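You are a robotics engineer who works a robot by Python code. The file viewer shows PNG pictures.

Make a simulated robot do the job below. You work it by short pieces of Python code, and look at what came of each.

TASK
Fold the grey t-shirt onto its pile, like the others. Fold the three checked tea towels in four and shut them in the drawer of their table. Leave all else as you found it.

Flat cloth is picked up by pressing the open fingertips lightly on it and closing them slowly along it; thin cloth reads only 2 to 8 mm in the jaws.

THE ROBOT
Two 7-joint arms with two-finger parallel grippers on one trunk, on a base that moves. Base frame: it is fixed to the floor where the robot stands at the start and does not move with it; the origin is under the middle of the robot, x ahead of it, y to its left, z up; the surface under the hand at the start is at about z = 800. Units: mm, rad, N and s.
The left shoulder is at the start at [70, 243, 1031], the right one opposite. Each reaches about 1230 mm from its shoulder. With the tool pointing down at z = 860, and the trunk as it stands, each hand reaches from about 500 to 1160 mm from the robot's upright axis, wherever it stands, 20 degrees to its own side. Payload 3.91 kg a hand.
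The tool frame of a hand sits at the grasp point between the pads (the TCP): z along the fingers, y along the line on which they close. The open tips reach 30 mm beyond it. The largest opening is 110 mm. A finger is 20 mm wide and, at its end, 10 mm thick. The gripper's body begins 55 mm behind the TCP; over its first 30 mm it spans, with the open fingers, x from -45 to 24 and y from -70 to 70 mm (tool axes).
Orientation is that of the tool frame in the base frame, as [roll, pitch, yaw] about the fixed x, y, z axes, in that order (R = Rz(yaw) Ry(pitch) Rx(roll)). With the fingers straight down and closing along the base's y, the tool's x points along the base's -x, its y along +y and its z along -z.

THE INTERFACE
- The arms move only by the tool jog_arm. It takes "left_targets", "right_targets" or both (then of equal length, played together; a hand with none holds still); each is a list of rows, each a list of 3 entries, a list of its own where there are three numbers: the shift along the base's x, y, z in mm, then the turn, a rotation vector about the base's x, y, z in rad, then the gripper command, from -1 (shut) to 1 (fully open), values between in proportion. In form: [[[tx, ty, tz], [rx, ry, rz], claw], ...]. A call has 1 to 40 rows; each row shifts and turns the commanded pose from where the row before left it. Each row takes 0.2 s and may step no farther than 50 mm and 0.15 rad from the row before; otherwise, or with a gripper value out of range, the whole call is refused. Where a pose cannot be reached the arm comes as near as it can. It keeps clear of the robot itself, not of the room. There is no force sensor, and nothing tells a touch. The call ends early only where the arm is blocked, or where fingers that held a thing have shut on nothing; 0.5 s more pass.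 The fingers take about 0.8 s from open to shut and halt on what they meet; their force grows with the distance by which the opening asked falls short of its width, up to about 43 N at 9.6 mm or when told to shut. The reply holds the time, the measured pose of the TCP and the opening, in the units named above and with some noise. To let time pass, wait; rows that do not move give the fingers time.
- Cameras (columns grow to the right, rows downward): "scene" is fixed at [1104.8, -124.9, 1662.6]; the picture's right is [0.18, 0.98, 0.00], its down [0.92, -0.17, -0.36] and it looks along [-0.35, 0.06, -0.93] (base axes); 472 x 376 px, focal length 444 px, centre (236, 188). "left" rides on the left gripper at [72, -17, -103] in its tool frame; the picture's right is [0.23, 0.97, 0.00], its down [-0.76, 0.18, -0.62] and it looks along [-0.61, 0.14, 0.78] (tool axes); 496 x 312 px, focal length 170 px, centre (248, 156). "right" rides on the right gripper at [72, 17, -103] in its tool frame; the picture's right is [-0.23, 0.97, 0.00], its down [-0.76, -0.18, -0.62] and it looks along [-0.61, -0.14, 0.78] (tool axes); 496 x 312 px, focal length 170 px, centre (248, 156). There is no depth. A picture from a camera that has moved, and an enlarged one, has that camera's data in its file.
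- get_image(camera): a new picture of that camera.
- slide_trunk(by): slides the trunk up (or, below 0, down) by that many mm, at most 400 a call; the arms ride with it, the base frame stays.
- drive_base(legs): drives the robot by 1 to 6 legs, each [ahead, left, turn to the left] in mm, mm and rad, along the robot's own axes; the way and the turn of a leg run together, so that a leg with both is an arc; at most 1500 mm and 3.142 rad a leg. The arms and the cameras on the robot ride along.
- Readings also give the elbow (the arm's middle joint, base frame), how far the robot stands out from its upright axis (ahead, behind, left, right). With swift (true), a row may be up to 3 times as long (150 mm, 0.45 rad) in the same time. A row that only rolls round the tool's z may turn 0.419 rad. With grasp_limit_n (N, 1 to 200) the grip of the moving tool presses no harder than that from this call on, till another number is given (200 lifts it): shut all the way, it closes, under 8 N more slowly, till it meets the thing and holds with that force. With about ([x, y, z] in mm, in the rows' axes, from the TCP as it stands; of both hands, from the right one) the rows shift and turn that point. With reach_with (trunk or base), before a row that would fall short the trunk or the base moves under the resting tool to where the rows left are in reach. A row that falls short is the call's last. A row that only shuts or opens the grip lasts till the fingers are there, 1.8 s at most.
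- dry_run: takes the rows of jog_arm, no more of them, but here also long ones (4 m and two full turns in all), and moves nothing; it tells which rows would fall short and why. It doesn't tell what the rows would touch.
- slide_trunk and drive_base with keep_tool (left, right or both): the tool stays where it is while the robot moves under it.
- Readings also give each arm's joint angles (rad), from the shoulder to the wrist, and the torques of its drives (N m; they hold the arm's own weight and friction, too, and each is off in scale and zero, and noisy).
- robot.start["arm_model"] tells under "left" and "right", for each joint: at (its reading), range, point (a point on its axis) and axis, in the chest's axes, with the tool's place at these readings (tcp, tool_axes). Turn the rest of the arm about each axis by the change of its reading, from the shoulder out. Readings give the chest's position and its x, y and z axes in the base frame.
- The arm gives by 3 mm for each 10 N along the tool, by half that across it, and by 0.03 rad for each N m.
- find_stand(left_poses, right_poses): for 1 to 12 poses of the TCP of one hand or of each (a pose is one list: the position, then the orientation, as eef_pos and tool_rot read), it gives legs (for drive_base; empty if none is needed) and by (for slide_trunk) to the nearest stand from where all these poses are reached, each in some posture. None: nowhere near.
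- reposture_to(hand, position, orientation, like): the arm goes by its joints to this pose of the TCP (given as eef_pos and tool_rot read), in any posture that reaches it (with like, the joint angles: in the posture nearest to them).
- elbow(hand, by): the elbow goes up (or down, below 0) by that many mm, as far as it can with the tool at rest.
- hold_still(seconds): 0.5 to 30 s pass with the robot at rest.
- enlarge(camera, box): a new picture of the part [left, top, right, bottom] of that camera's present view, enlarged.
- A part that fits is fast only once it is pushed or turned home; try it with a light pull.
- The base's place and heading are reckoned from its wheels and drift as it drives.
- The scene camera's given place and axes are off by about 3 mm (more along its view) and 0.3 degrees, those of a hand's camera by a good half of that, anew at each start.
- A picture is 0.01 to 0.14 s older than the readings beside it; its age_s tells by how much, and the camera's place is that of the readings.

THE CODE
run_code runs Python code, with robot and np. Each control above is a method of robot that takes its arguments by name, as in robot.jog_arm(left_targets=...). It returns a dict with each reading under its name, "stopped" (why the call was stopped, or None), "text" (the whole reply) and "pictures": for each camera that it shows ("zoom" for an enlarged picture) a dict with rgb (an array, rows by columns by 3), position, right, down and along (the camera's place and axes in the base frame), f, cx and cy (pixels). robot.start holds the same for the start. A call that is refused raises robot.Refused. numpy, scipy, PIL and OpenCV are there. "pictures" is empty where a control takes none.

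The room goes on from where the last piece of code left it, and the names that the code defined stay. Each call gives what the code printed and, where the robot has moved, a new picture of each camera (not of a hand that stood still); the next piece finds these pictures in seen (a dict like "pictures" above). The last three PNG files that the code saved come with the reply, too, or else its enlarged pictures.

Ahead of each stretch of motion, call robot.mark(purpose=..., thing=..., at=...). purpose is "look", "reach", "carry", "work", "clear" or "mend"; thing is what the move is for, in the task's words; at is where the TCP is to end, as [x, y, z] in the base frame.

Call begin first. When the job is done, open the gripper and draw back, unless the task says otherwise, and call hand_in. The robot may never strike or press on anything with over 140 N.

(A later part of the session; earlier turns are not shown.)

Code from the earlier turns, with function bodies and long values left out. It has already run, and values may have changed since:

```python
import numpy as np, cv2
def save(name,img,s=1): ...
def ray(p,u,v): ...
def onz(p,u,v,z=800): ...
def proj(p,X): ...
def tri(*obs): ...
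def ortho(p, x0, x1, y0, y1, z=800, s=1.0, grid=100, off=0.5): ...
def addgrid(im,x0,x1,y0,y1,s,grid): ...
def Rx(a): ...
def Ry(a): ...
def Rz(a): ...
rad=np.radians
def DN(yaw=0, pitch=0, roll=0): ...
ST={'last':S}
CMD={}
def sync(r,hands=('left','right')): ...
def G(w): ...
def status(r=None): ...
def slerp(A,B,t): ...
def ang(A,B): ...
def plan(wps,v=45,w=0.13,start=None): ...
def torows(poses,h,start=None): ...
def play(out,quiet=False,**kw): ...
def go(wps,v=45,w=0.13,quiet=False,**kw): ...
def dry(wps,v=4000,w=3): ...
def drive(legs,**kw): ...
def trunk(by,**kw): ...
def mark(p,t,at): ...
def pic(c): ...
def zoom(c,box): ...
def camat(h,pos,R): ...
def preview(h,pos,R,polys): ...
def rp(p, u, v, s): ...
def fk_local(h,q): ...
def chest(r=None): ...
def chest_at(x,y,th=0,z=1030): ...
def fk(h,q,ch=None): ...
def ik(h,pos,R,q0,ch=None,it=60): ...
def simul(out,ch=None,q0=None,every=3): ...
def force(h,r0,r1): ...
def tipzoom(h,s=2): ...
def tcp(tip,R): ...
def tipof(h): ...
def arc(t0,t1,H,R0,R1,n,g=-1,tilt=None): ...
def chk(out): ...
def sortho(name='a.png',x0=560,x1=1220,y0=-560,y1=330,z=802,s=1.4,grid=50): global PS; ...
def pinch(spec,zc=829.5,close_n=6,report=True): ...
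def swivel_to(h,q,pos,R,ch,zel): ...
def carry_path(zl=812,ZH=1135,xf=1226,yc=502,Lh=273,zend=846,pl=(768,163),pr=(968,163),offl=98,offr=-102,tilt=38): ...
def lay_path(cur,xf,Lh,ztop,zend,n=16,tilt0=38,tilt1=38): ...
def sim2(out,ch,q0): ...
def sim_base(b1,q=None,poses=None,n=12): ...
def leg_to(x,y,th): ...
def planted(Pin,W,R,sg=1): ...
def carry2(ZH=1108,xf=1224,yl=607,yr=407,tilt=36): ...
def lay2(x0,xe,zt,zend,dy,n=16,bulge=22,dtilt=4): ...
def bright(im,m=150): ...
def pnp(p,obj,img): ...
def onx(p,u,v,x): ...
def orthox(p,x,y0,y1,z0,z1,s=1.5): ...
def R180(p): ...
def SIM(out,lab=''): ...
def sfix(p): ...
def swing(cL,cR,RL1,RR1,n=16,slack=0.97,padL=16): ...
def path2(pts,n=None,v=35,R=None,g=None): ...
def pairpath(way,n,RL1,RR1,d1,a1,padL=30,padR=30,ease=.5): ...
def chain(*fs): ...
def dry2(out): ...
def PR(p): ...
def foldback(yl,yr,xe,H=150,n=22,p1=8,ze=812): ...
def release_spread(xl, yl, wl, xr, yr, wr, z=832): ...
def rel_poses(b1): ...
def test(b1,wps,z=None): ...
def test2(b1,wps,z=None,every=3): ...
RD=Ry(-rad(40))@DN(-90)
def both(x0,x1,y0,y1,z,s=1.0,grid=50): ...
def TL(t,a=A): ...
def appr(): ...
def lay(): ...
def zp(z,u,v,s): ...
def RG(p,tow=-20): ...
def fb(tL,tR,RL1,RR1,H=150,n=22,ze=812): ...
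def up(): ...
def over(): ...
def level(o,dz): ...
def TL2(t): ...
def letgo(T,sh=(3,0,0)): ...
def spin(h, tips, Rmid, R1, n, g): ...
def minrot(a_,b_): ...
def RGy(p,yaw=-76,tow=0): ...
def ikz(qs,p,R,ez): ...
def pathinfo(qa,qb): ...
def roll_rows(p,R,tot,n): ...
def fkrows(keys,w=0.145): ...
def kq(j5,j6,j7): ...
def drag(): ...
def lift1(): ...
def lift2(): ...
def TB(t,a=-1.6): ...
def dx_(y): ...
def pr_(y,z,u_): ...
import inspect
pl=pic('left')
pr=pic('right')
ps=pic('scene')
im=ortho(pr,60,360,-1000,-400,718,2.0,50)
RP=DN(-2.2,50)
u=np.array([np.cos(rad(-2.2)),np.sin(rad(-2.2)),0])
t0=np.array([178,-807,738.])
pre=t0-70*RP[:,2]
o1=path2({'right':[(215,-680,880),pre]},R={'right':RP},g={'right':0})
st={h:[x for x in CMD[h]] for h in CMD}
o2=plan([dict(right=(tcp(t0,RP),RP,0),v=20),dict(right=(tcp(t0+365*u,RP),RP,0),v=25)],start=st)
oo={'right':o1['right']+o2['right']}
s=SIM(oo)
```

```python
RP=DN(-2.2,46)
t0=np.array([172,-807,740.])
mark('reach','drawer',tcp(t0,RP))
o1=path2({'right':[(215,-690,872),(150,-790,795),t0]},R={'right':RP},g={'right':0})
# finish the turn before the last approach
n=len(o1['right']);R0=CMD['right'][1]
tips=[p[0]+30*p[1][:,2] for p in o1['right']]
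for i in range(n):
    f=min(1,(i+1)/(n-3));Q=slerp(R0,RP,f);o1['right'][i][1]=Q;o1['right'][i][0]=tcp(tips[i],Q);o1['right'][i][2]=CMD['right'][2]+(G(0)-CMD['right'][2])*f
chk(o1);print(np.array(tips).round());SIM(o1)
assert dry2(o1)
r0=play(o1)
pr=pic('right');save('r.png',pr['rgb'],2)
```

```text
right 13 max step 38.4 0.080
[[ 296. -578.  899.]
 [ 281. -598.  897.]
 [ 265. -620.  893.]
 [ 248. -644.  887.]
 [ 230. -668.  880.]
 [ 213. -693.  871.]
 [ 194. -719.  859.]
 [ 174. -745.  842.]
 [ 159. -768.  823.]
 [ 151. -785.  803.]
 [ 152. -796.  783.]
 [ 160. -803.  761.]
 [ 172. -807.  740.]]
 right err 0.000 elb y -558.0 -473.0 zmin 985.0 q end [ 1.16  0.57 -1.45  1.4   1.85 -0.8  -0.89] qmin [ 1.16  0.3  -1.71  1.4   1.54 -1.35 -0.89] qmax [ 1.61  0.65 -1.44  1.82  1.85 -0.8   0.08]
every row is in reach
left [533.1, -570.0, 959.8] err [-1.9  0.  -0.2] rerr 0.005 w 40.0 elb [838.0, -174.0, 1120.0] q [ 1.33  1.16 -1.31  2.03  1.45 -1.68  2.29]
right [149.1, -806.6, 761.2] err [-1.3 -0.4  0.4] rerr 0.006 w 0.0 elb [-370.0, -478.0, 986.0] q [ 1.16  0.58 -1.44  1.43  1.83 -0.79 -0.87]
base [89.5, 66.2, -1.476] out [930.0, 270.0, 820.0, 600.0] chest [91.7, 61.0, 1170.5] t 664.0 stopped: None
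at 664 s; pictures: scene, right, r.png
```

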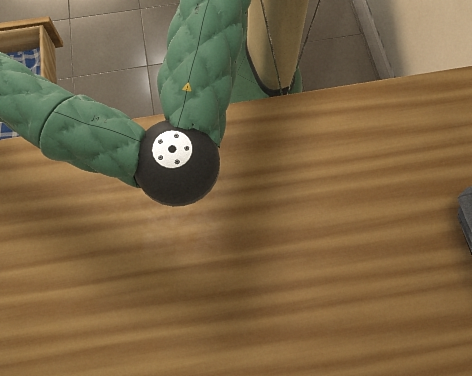

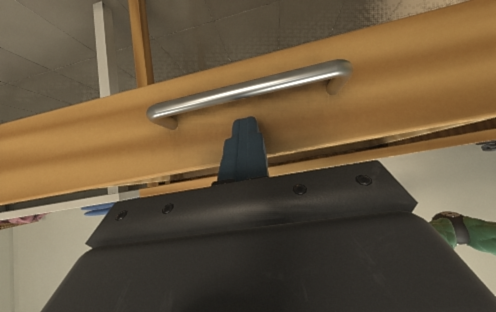

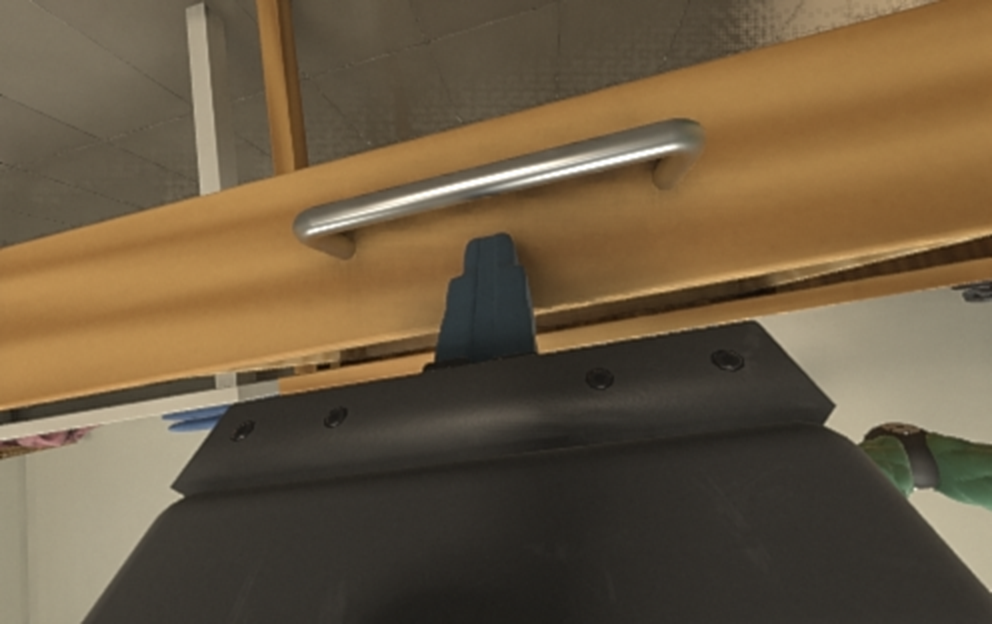

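```python
mark('work','drawer',tcp(t0+365*u,RP))
steps=[5,7,12,18,24]+[28]*7+[24,20,14,9,6]
ds=np.cumsum(steps);print(ds[-1])
o={'right':[[tcp(t0+d*u,RP),RP,G(0)] for d in ds]}
chk(o);assert dry2(o)
r1=play(o)
pl=pic('left');pr=pic('right')
save('l.png',pl['rgb'],2)
save('o1.png',ortho(pl,450,620,-950,-400,767,2.0,25),1)
save('o2.png',ortho(pl,450,620,-950,-400,800,2.0,25),1)
```

```text
335
right 17 max step 28.0 0.000
every row is in reach
left [533.0, -570.1, 959.8] err [-2.  -0.1 -0.2] rerr 0.005 w 40.0 elb [838.0, -175.0, 1120.0] q [ 1.33  1.16 -1.31  2.03  1.45 -1.68  2.3 ]
right [477.3, -821.5, 759.9] err [-7.9 -2.5 -0.9] rerr 0.008 w 0.0 elb [-65.0, -524.0, 987.0] q [ 1.22  0.   -1.48  0.93  1.76 -0.76 -0.77]
base [89.5, 66.2, -1.476] out [980.0, 270.0, 820.0, 310.0] chest [93.3, 60.9, 1170.1] t 667.8 stopped: None
at 668 s; pictures: scene, right, l.png, o1.png, o2.png
```

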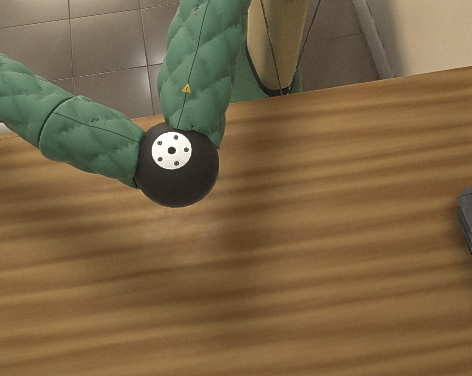

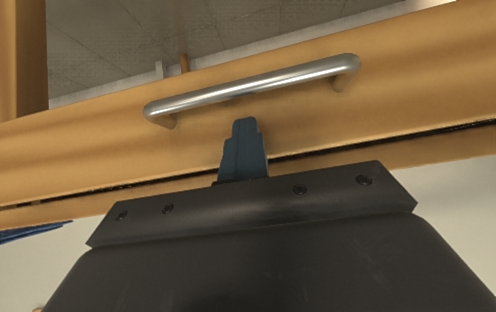

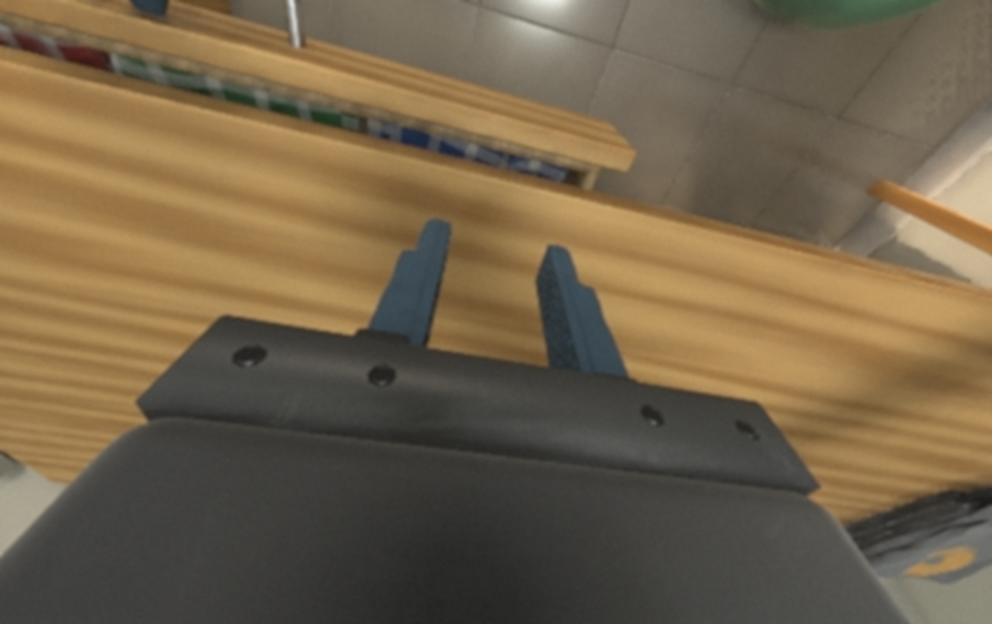

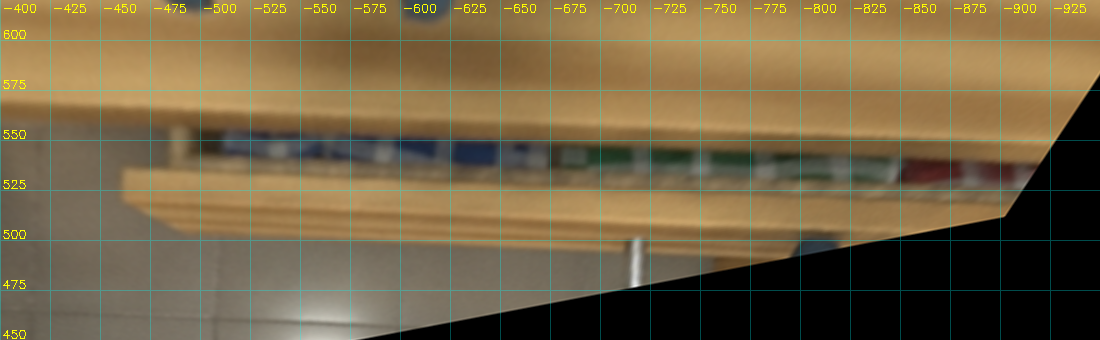

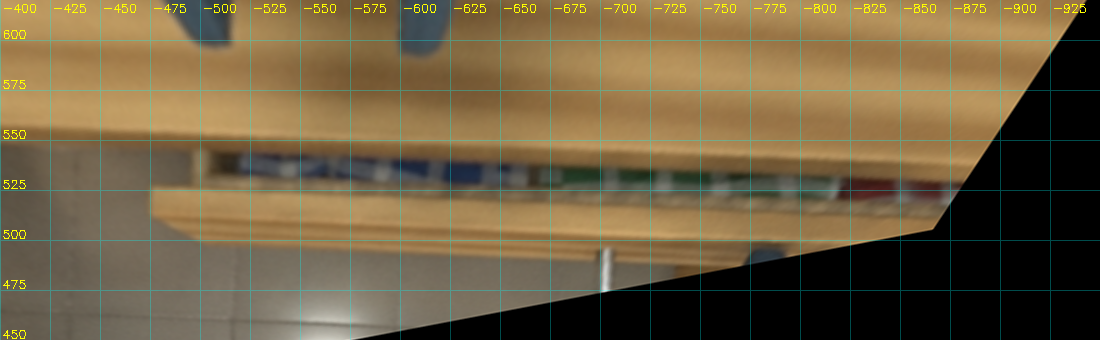

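```python
print('F before',force('right',r0,r1))
ds=335+np.cumsum([7,9,8,7,5,3,2])
o={'right':[[tcp(t0+d*u,RP),RP,G(0)] for d in ds]}
assert dry2(o)
r2=play(o)
print('F now',force('right',r0,r2),'moved',np.array(r2['right_eef_pos'])-np.array(r1['right_eef_pos']))
pl=pic('left');pr=pic('right')
save('l.png',pl['rgb'],2)
save('o1.png',ortho(pl,450,620,-950,-400,767,2.0,25),1)
save('r.png',pr['rgb'],2)
```

```text
F before [-36.8  12.3   3.4]
every row is in reach
left [532.0, -570.3, 960.1] err [-3.  -0.3  0.1] rerr 0.005 w 40.0 elb [837.0, -176.0, 1120.0] q [ 1.33  1.16 -1.3   2.03  1.45 -1.69  2.3 ]
right [515.3, -822.9, 759.9] err [-10.9  -2.3  -0.9] rerr 0.008 w 0.0 elb [-19.0, -515.0, 991.0] q [ 1.22 -0.08 -1.48  0.82  1.78 -0.77 -0.8 ]
base [89.4, 66.2, -1.476] out [980.0, 270.0, 820.0, 310.0] chest [92.7, 61.1, 1169.8] t 669.4 stopped: None
F now [-44.7  14.8   3.8] moved [38.  -1.4  0. ]
at 669 s; pictures: scene, right, l.png, o1.png, r.png
```

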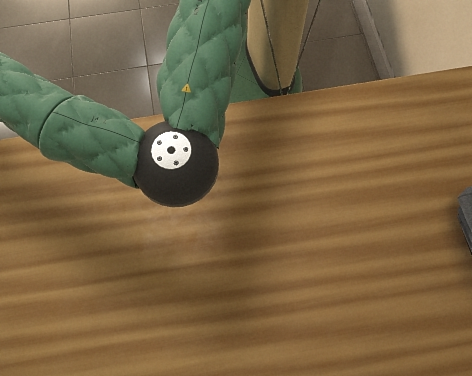

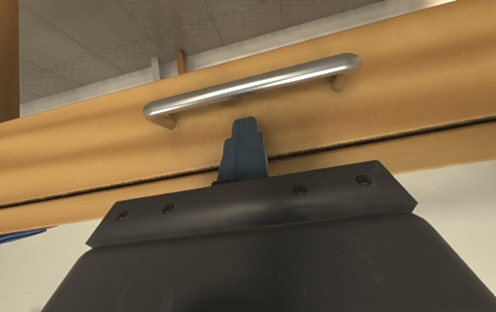

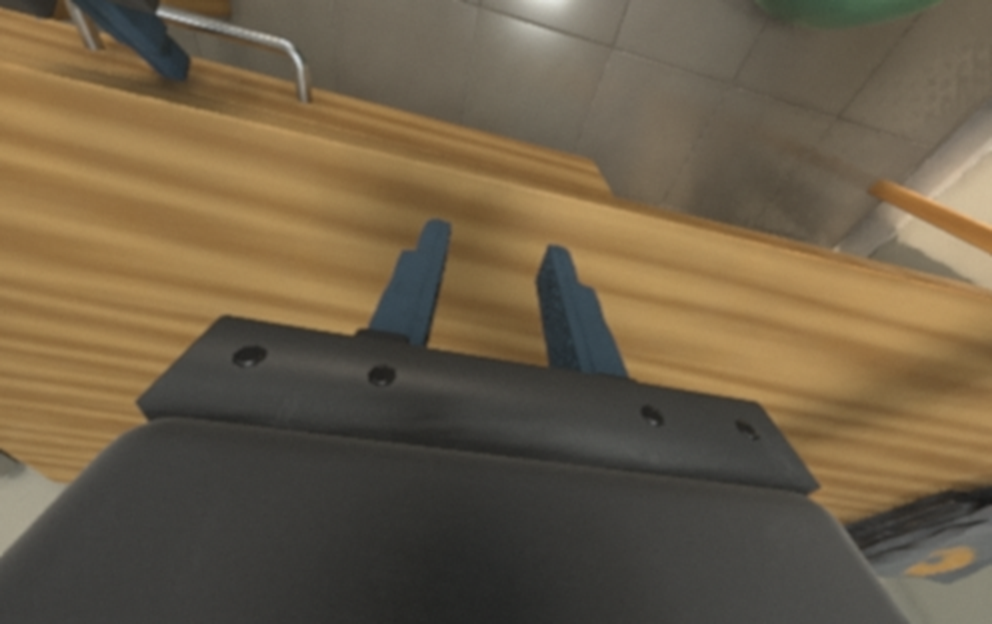

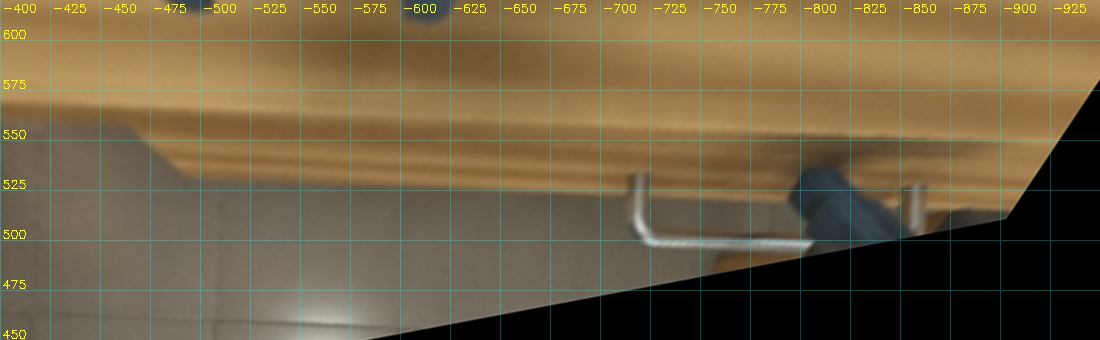

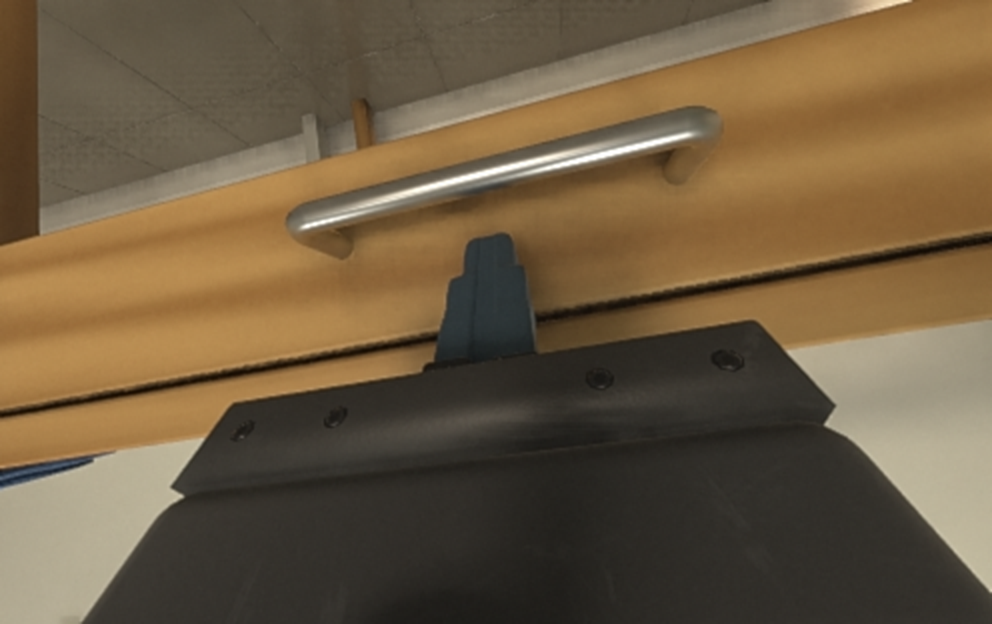

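```python
tipR=t0+376*u
endR=tipR-150*u+np.array([0,45,130])
mark('clear','drawer',tcp(endR,RP))
pL=CMD['left'][0];RL=CMD['left'][1]
o=plan([dict(right=(tcp(tipR-24*u+[0,0,4],RP),RP,0),left=(pL+[-2,6,3],RL,44),n=1),
        dict(right=(tcp(tipR-52*u+[0,4,22],RP),RP,20),left=(pL+[-6,20,9],RL,55),n=1),
        dict(right=(tcp(endR,RP),RP,110),left=(pL+[-30,90,40],RL,110),n=5)])
chk(o);SIM(o);assert dry2(o)
r3=play(o)
pl=pic('left');pr=pic('right');ps=pic('scene')
save('l.png',pl['rgb'],2);save('r.png',pr['rgb'],2);save('s.png',ps['rgb'],2)
```

```text
left 7 max step 16.0 0.000
right 7 max step 33.7 0.000
 left err 0.001 elb y -179.0 -138.0 zmin 1116.0 q end [ 1.35  1.24 -1.28  2.23  1.53 -1.73  2.42] qmin [ 1.32  1.15 -1.31  2.02  1.46 -1.73  2.29] qmax [ 1.35  1.24 -1.28  2.23  1.53 -1.69  2.42]
 right err 0.000 elb y -547.0 -518.0 zmin 987.0 q end [ 1.35  0.28 -1.52  1.38  1.71 -0.77 -0.5 ] qmin [ 1.21 -0.06 -1.52  0.83  1.71 -0.77 -0.81] qmax [ 1.35  0.28 -1.48  1.38  1.79 -0.76 -0.5 ]
every row is in reach
left [502.8, -479.9, 999.7] err [-2.2  0.1 -0.3] rerr 0.006 w 110.1 elb [854.0, -132.0, 1141.0] q [ 1.37  1.25 -1.29  2.25  1.53 -1.72  2.43]
right [375.4, -769.8, 891.4] err [-0.9  0.   0.6] rerr 0.008 w 110.1 elb [-219.0, -546.0, 1061.0] q [ 1.35  0.3  -1.52  1.42  1.69 -0.76 -0.46]
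base [89.5, 66.2, -1.474] out [940.0, 270.0, 830.0, 440.0] chest [92.9, 62.0, 1171.0] t 671.3 stopped: None
at 671 s; pictures: scene, right, left, l.png, r.png, s.png
```

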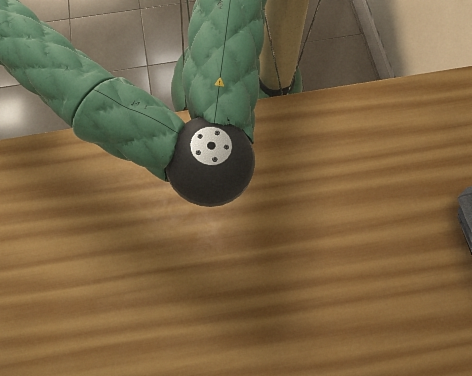

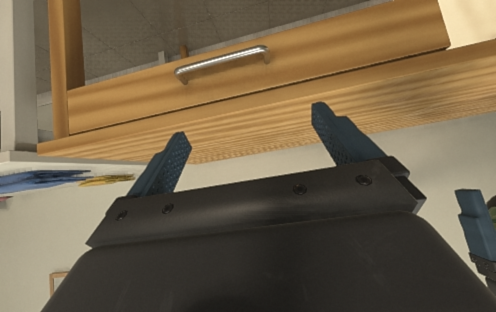

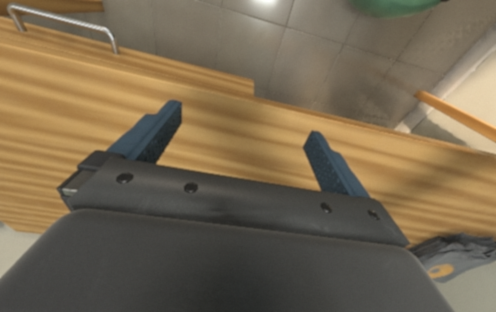

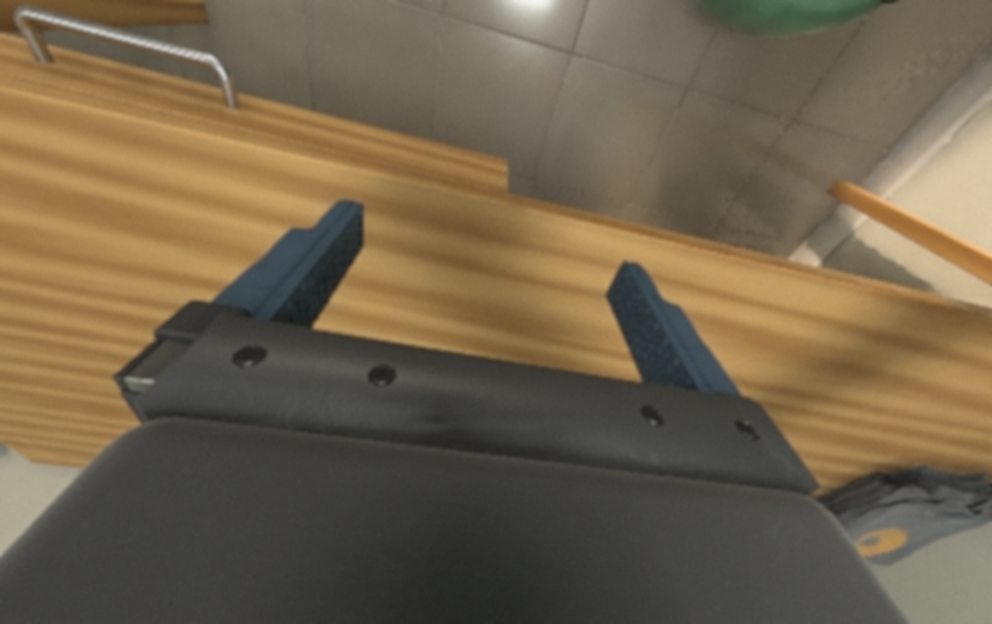

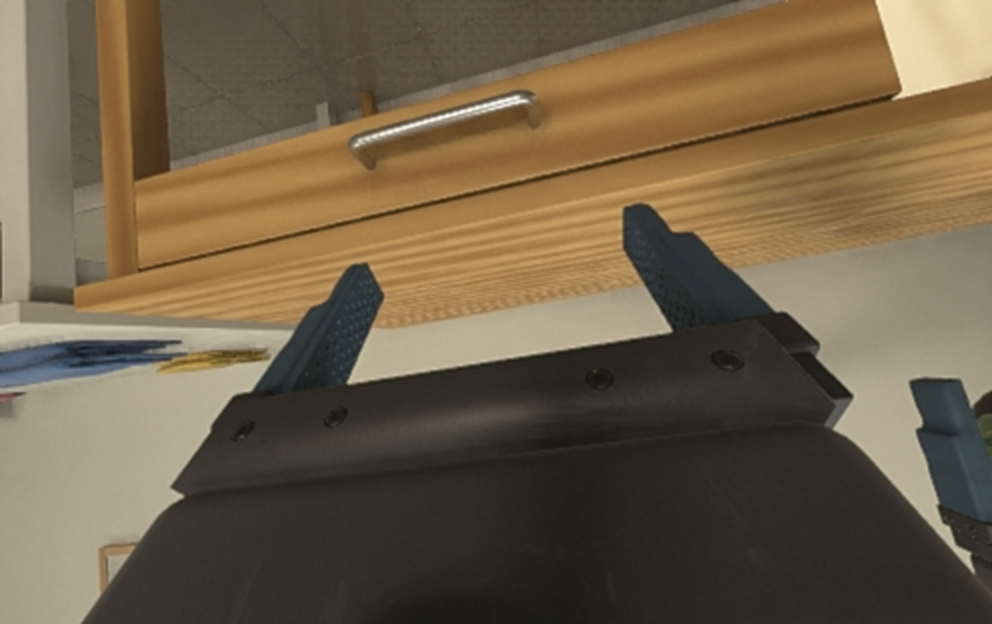

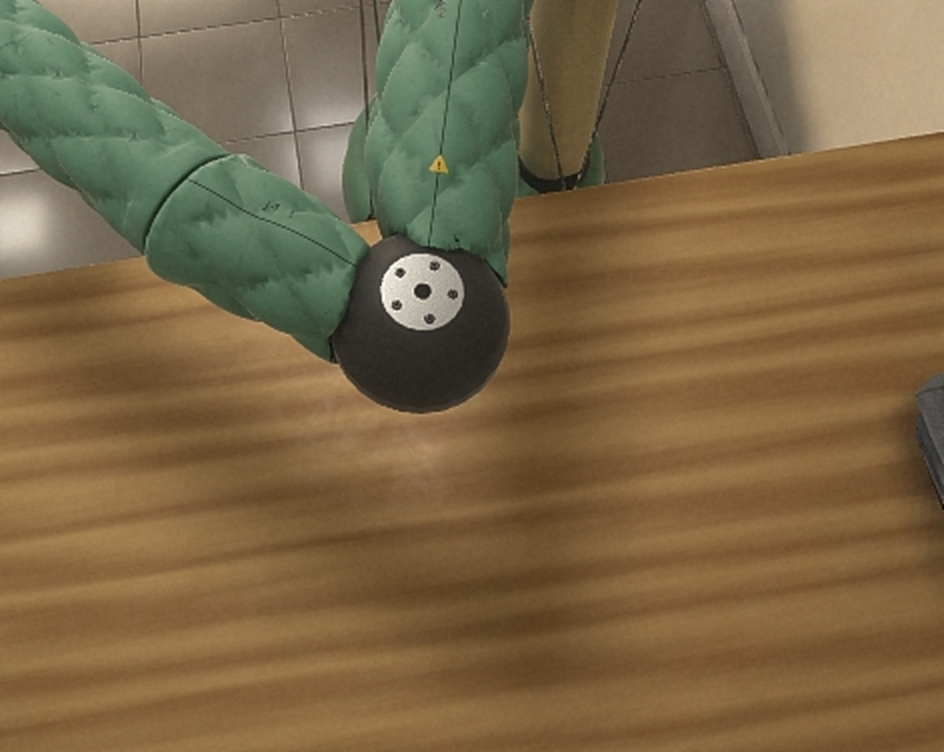

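```python
a=robot.enlarge(camera='left',box=[396,215,496,300])['pictures']['zoom']
b=robot.enlarge(camera='right',box=[30,0,470,170])['pictures']['zoom']
save('a.png',a['rgb'],1);save('b.png',b['rgb'],1)
save('o1.png',ortho(pl,450,620,-950,-400,767,2.0,25),1)
```

```text
at 671 s; pictures: a.png, b.png, o1.png
```

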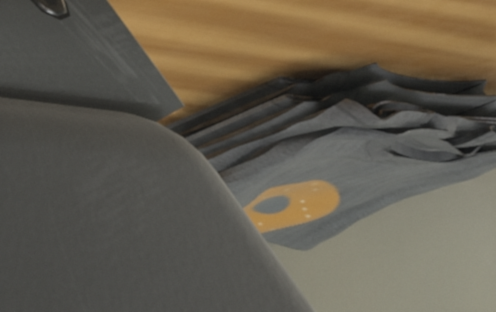

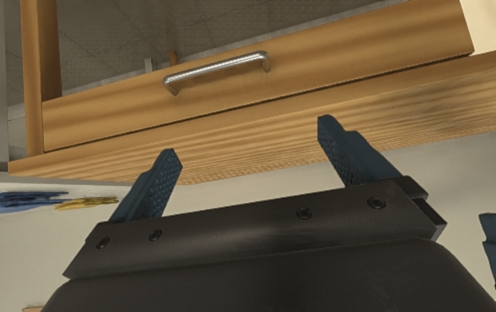

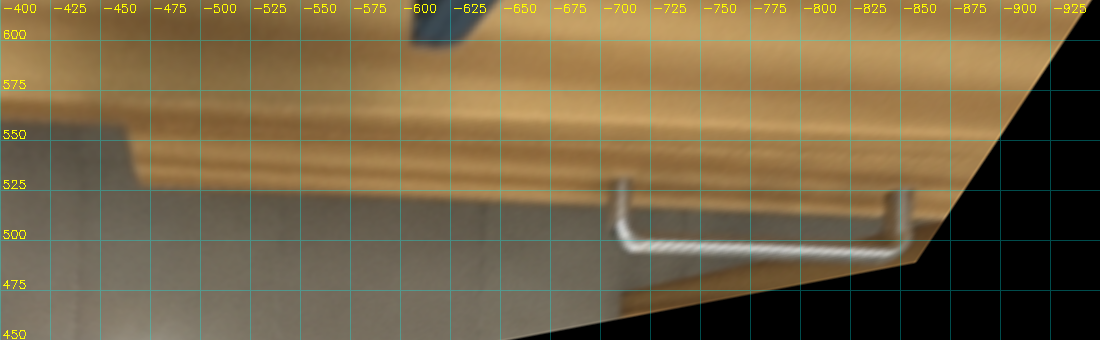

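Request:
hand_in()

```text
Handed in.
```

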